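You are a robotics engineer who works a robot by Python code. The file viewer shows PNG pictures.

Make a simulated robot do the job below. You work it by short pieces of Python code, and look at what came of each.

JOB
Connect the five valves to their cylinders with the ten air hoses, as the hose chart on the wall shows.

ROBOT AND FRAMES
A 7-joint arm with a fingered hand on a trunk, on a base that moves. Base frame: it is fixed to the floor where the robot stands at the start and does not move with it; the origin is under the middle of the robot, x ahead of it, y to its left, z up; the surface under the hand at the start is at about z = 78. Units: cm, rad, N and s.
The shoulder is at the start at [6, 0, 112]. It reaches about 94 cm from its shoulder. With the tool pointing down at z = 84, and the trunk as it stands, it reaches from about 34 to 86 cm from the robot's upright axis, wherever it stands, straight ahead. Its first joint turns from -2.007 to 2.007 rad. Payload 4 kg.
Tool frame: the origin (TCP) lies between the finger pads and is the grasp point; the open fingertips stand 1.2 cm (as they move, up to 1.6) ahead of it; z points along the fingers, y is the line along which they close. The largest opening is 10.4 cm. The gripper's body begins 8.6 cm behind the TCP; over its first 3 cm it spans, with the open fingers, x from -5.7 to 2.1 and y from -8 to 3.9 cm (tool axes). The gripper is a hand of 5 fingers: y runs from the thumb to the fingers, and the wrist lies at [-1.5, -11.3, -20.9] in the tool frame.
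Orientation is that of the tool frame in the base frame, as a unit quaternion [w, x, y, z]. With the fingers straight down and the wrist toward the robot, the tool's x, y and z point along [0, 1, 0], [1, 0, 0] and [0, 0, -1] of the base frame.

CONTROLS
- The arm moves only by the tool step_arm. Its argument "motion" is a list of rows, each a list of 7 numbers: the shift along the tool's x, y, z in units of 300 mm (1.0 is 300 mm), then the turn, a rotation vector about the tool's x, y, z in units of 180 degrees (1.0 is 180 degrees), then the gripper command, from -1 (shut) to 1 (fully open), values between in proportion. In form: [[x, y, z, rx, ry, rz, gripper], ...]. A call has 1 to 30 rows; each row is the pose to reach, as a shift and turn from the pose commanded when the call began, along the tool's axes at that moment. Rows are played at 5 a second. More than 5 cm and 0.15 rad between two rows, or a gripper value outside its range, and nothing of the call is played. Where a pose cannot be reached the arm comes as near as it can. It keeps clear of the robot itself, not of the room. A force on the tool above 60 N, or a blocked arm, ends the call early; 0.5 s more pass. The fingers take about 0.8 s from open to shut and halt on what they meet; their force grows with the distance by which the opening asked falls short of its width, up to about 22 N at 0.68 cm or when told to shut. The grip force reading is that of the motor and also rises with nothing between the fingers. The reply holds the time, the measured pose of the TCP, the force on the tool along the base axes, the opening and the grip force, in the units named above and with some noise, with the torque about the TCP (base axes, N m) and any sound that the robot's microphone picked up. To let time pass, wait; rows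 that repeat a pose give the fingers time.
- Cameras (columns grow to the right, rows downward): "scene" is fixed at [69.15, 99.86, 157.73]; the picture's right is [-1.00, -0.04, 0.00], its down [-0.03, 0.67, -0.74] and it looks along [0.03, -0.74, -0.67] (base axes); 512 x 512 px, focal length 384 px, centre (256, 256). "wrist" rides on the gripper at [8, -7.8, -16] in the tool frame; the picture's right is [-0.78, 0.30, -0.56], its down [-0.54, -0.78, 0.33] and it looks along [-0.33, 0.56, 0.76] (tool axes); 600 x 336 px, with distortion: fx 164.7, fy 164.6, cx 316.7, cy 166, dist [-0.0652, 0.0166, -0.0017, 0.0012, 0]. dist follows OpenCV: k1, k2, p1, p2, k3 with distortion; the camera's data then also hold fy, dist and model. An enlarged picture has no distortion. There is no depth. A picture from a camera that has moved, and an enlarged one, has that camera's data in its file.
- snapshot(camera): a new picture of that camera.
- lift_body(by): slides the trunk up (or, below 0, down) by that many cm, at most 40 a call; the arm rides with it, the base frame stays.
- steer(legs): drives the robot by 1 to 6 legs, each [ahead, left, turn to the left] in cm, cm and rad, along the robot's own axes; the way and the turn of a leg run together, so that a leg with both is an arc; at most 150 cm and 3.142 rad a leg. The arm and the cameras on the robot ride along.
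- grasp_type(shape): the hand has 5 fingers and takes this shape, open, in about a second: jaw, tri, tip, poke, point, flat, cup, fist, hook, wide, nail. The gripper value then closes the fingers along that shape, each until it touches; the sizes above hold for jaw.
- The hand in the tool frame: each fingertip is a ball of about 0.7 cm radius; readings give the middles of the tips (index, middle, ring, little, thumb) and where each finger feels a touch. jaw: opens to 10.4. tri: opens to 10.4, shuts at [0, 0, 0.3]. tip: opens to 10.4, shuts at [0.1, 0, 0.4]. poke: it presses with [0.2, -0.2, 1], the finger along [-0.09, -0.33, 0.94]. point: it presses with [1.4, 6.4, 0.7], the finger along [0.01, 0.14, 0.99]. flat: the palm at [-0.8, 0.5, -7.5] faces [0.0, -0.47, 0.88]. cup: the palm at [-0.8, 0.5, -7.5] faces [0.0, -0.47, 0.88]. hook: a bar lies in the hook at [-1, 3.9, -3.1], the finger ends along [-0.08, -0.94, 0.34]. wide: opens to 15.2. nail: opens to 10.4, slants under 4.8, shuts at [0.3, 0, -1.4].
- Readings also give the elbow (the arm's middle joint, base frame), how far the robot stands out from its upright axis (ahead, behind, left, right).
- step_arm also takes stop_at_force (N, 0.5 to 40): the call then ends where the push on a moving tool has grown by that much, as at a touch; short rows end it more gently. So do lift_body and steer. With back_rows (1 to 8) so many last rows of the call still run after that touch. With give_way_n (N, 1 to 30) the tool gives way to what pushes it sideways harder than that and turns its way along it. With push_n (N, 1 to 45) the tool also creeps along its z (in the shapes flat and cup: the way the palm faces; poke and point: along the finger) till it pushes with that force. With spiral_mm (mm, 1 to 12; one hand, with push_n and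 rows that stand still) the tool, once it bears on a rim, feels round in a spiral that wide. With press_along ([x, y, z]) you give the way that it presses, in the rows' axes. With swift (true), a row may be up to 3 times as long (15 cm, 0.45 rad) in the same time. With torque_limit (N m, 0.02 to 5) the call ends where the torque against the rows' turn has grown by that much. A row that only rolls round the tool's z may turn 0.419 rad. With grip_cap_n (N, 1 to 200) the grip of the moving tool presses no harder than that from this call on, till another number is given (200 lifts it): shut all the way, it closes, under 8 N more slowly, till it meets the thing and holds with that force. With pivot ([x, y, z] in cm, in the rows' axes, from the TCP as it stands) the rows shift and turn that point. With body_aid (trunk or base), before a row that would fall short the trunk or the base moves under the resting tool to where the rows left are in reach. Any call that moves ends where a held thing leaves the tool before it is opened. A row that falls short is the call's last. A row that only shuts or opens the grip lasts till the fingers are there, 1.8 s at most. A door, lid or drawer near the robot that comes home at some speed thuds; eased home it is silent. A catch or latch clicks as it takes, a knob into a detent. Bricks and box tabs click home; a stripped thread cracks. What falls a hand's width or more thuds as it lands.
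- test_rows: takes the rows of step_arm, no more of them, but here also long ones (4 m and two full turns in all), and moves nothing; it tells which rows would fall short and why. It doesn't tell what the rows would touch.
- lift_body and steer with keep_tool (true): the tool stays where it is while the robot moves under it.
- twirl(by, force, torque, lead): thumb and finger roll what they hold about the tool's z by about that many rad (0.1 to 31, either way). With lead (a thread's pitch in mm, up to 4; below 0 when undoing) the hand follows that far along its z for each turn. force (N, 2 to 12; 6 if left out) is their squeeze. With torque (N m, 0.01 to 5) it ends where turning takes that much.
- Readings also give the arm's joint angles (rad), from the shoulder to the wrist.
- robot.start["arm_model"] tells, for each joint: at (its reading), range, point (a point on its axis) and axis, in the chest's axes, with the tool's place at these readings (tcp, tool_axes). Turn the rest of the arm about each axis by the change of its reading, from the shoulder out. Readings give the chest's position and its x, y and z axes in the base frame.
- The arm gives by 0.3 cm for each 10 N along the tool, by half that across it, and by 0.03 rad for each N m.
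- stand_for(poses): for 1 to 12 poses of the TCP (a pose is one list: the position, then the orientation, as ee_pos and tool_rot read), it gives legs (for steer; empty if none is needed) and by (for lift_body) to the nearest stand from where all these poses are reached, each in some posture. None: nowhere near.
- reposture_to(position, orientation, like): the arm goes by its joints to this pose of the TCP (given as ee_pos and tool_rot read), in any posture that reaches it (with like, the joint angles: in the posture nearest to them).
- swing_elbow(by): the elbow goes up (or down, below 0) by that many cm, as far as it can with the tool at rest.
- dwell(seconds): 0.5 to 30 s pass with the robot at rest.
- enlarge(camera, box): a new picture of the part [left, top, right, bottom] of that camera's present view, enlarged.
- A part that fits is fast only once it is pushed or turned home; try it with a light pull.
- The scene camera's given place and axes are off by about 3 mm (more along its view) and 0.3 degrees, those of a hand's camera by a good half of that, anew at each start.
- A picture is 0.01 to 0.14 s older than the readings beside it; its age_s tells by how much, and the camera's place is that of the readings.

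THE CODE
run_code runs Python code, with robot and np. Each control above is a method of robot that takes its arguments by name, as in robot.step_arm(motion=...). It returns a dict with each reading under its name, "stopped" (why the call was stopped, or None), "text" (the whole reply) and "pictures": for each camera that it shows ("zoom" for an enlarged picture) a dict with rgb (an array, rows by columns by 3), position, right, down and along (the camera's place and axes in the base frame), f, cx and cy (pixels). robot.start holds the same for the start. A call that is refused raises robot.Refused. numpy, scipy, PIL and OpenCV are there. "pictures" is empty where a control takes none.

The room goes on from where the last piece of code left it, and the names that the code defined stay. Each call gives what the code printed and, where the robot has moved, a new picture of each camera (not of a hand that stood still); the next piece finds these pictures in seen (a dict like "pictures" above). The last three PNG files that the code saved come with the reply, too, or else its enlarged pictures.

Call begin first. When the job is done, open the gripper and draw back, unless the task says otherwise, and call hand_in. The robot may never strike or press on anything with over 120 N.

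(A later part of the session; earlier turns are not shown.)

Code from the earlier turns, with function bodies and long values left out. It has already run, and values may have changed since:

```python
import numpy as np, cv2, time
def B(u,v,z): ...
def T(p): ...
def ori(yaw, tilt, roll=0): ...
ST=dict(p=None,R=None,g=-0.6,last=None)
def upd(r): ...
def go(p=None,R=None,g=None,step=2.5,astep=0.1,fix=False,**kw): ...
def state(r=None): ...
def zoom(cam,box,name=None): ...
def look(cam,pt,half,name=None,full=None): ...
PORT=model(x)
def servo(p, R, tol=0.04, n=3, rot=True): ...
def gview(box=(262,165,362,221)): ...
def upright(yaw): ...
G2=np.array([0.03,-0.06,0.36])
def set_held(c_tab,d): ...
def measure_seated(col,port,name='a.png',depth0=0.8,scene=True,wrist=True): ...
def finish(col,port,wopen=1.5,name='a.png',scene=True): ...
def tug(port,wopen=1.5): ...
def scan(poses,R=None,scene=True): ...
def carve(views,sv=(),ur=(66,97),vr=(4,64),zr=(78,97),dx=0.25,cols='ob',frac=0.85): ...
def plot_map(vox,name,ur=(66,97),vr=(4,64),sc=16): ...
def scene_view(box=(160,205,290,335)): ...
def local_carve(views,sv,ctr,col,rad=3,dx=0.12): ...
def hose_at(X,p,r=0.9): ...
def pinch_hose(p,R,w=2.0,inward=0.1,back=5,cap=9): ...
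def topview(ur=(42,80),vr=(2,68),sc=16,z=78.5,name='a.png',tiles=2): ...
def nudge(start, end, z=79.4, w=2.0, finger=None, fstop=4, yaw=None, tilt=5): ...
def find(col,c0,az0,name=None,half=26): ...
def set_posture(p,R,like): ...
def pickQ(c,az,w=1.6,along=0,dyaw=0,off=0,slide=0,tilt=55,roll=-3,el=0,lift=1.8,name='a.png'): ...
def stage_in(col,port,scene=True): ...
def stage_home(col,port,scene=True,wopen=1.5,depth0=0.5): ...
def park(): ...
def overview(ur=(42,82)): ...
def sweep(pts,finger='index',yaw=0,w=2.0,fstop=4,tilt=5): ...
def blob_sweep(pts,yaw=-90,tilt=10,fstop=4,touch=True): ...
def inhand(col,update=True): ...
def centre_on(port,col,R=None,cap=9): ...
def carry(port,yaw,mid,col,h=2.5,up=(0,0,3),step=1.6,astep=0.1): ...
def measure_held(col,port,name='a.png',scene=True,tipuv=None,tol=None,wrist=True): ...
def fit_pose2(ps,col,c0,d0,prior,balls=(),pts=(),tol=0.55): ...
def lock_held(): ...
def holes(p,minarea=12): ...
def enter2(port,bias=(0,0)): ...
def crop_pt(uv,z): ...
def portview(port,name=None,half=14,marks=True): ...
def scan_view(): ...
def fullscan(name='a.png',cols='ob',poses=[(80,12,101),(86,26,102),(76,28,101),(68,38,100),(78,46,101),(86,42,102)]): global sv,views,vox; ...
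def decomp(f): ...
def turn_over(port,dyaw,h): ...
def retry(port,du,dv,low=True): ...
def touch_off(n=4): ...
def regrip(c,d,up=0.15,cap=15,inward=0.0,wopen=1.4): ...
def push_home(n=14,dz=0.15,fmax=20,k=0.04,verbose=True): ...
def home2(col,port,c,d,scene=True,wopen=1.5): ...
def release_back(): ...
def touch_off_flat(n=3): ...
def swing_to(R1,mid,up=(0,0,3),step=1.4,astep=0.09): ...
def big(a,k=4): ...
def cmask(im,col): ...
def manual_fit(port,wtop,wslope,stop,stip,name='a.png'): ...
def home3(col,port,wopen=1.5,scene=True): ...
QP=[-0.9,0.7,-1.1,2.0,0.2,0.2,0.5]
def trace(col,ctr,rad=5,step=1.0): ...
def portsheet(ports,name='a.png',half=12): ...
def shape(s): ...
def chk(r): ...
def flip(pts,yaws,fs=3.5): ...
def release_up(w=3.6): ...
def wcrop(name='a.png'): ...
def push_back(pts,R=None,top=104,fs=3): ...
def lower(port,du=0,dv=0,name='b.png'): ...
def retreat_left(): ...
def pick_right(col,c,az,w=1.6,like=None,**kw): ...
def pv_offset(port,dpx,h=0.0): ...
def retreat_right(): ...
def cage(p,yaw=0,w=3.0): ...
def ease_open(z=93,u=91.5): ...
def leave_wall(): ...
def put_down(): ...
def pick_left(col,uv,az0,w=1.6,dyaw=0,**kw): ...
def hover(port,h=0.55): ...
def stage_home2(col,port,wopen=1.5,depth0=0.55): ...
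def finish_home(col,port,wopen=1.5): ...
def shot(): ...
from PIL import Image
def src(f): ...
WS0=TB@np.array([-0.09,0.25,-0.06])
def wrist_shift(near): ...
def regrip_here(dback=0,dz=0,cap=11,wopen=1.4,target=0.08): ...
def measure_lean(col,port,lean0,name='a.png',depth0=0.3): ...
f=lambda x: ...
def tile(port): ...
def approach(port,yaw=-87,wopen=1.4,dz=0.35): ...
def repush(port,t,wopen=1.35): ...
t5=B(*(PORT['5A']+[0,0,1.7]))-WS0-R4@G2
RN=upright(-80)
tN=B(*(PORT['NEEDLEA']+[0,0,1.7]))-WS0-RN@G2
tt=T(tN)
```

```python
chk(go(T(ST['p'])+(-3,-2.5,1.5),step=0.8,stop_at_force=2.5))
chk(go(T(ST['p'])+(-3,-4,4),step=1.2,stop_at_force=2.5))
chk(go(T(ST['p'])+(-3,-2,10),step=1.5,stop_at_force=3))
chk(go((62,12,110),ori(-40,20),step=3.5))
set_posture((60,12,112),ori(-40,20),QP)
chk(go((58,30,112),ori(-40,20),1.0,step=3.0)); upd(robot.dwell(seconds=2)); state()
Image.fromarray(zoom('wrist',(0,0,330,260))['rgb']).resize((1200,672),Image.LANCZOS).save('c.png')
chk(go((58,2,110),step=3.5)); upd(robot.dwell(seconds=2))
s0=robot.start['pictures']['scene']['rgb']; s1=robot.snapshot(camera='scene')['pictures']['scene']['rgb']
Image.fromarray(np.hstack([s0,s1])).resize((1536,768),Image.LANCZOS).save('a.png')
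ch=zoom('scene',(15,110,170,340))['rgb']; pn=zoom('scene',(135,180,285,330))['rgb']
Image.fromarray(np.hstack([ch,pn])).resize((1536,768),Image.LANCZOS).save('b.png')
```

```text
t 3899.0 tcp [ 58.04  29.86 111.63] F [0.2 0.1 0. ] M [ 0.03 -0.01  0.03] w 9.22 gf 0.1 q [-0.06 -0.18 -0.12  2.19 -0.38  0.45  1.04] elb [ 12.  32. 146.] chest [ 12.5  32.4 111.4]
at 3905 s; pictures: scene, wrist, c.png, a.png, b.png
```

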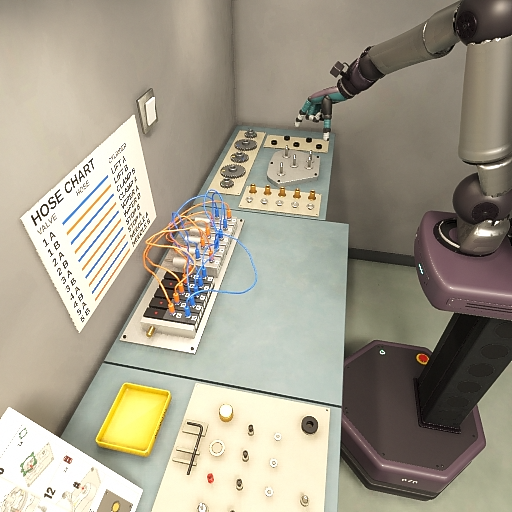

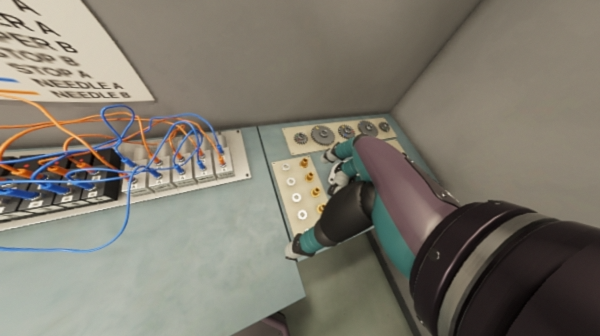

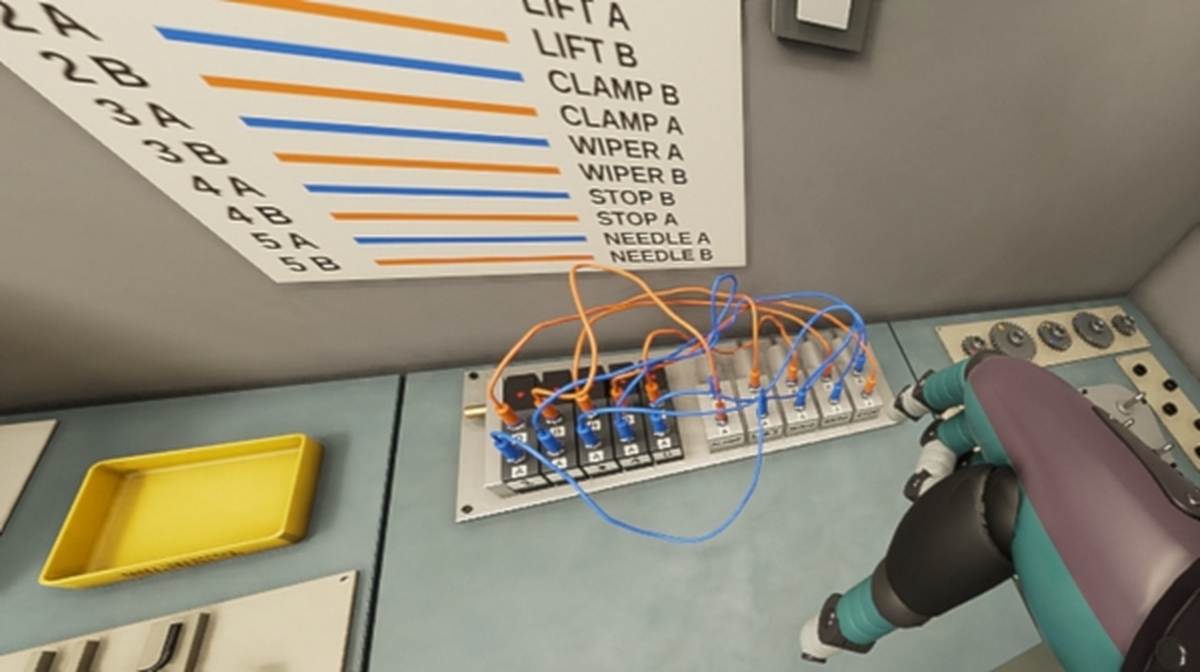

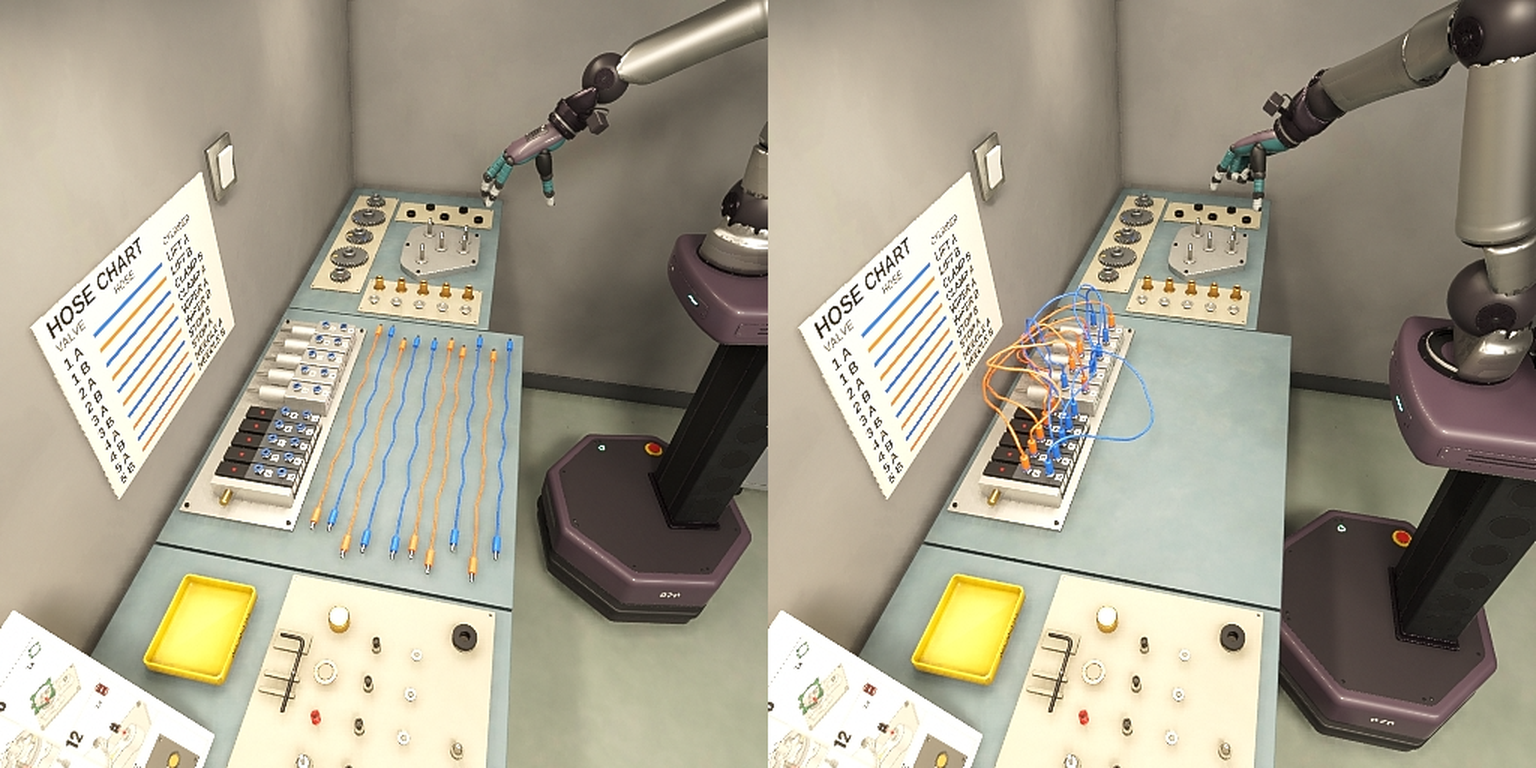

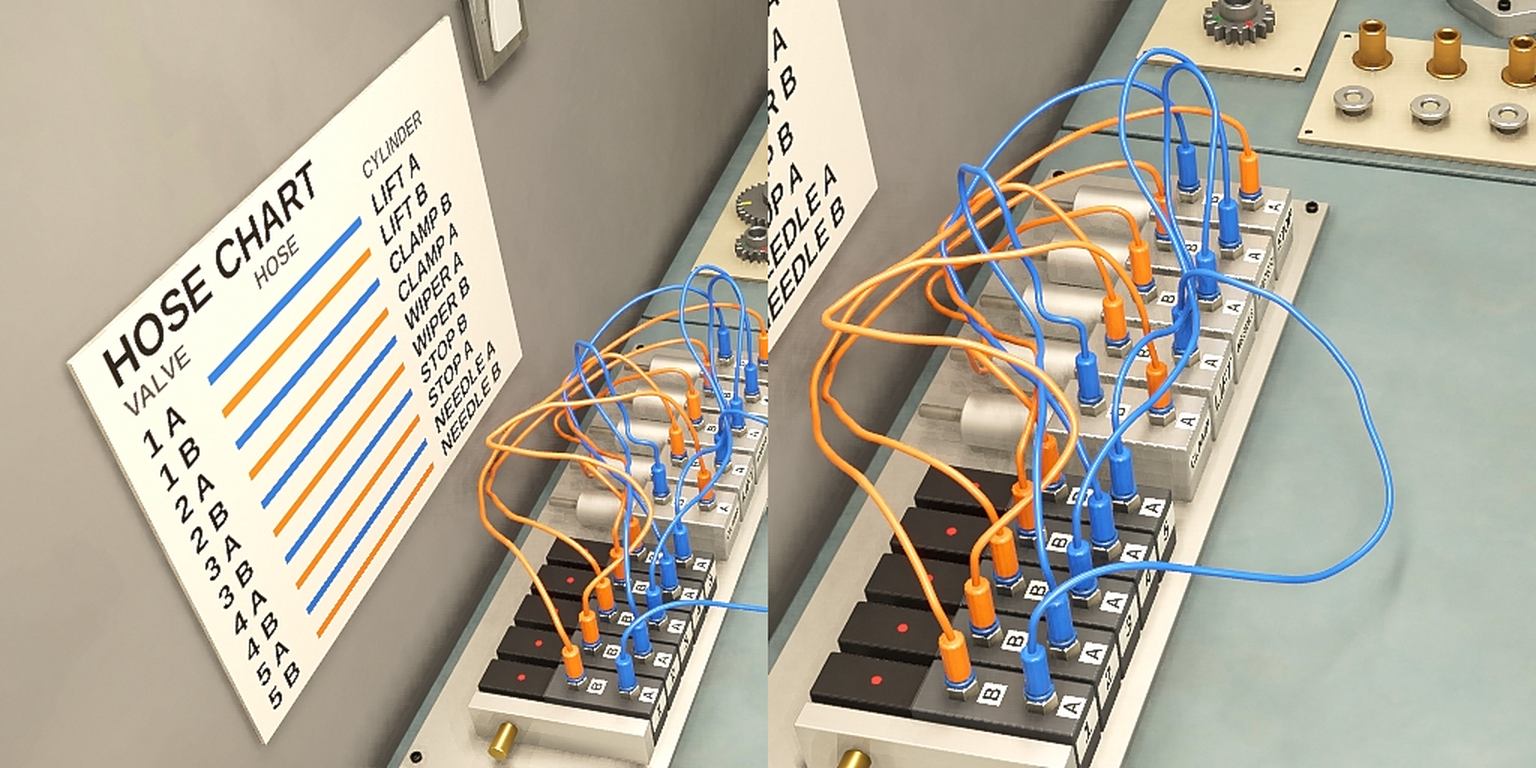

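```python
from PIL import Image
r = robot.dwell(seconds=1.0)
print(r['text'])
s = robot.snapshot(camera='scene')
for k,v in s['pictures'].items():
    Image.fromarray(np.asarray(v['rgb']).astype(np.uint8)).resize((1024,1024), Image.LANCZOS).save('last_scene.png')
s = robot.snapshot(camera='wrist')
for k,v in s['pictures'].items():
    Image.fromarray(np.asarray(v['rgb']).astype(np.uint8)).resize((1200,672), Image.LANCZOS).save('last_wrist.png')
```

```text
t: 3907.7
ee_pos: [57.47, -7.04, 109.74]
tool_rot: [-0.061, 0.924, 0.342, 0.162]
wrist_force: [-0.3, 0.0, 0.0]
mean force: [-0.03, -0.02, 0.02]
moment: [0.05, 0.03, -0.05]
width: 9.22
gripper_force: 0.0
shape: tip
fingertips: [[-0.02, 5.93, 0.12], [-0.9, -0.35, -4.7], [-2.57, -0.69, -5.49], [-3.73, -0.85, -6.18], [0.01, -6.05, 0.04]]
joint angles: [0.138, 0.321, -0.864, 1.834, 1.066, 0.744, -0.782]
elbow: [33.87, 25.53, 144.59]
trunk travel left (down, up): [-69.3, 29.7]
robot x, y, heading: [17.67, 29.98, -0.159]
stands out: [51.1, 27.6, 27.6, 38.4]
chest position: [17.59, 29.92, 111.39]
chest axes: [[0.9875, -0.1575, -0.0009], [0.1575, 0.9875, 0.0001], [0.0009, -0.0002, 1.0]]
at 3908 s; pictures: scene, wrist, last_scene.png, last_wrist.png
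```

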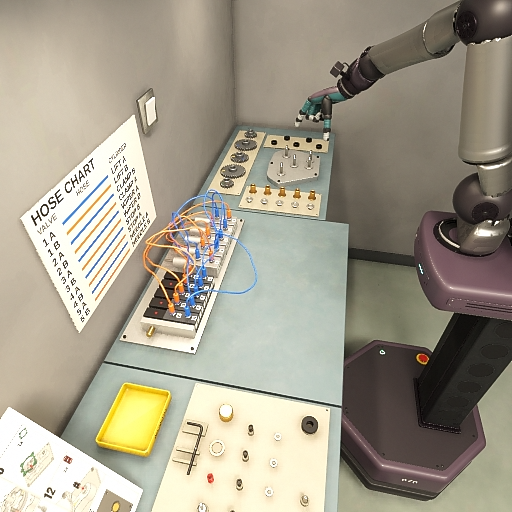

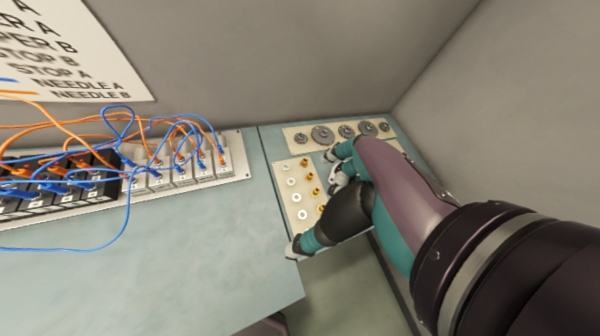

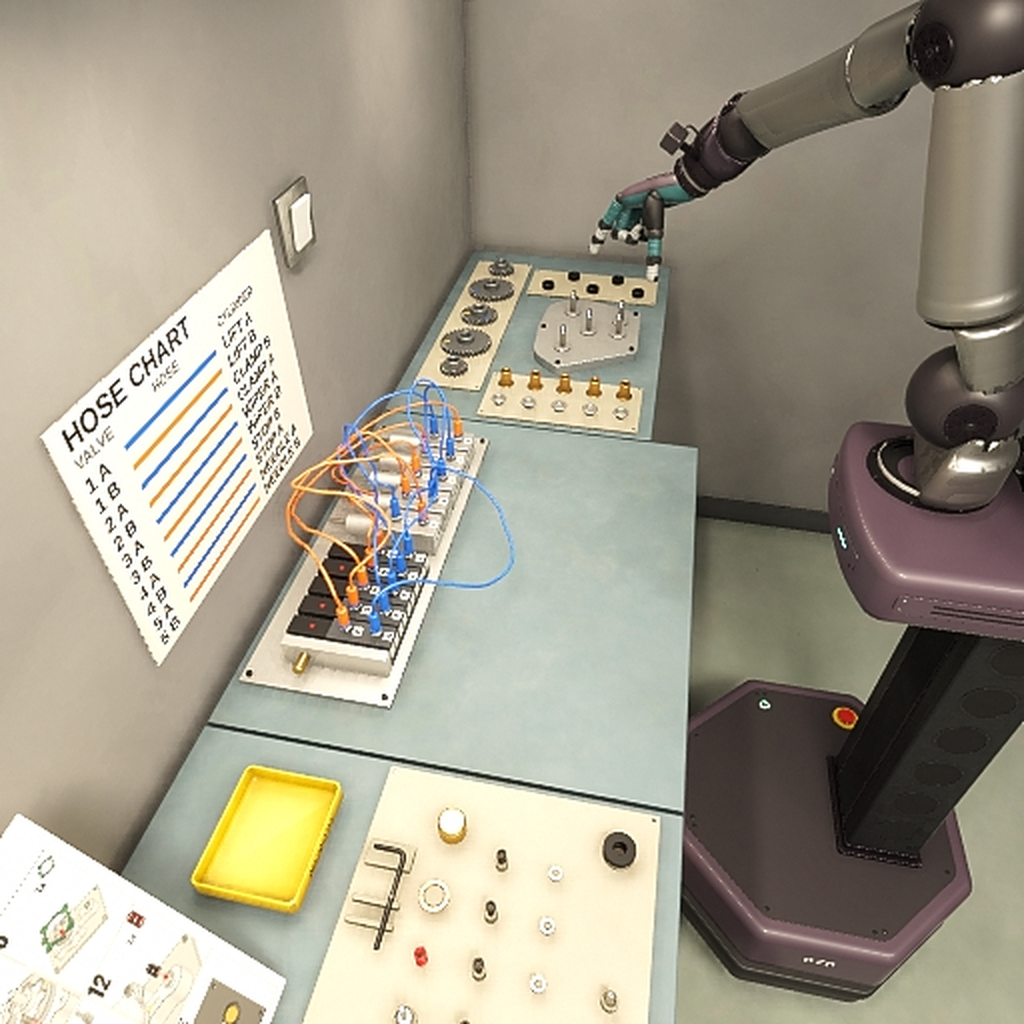

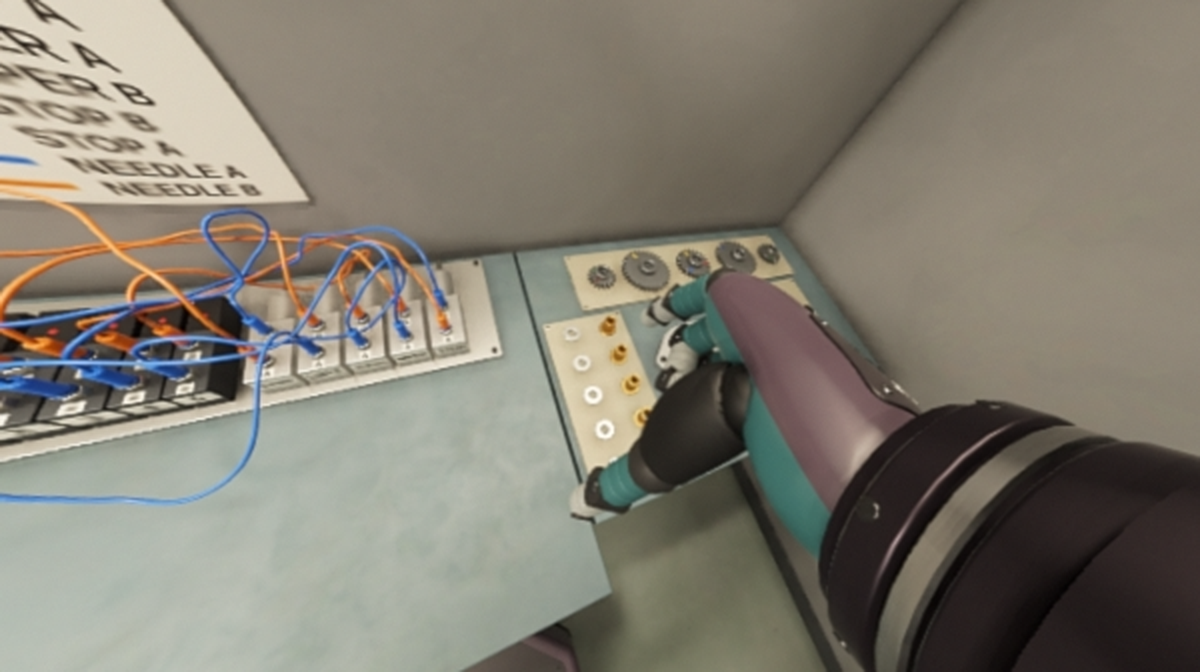

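Request:
hand_in()

```text
Handed in.
```

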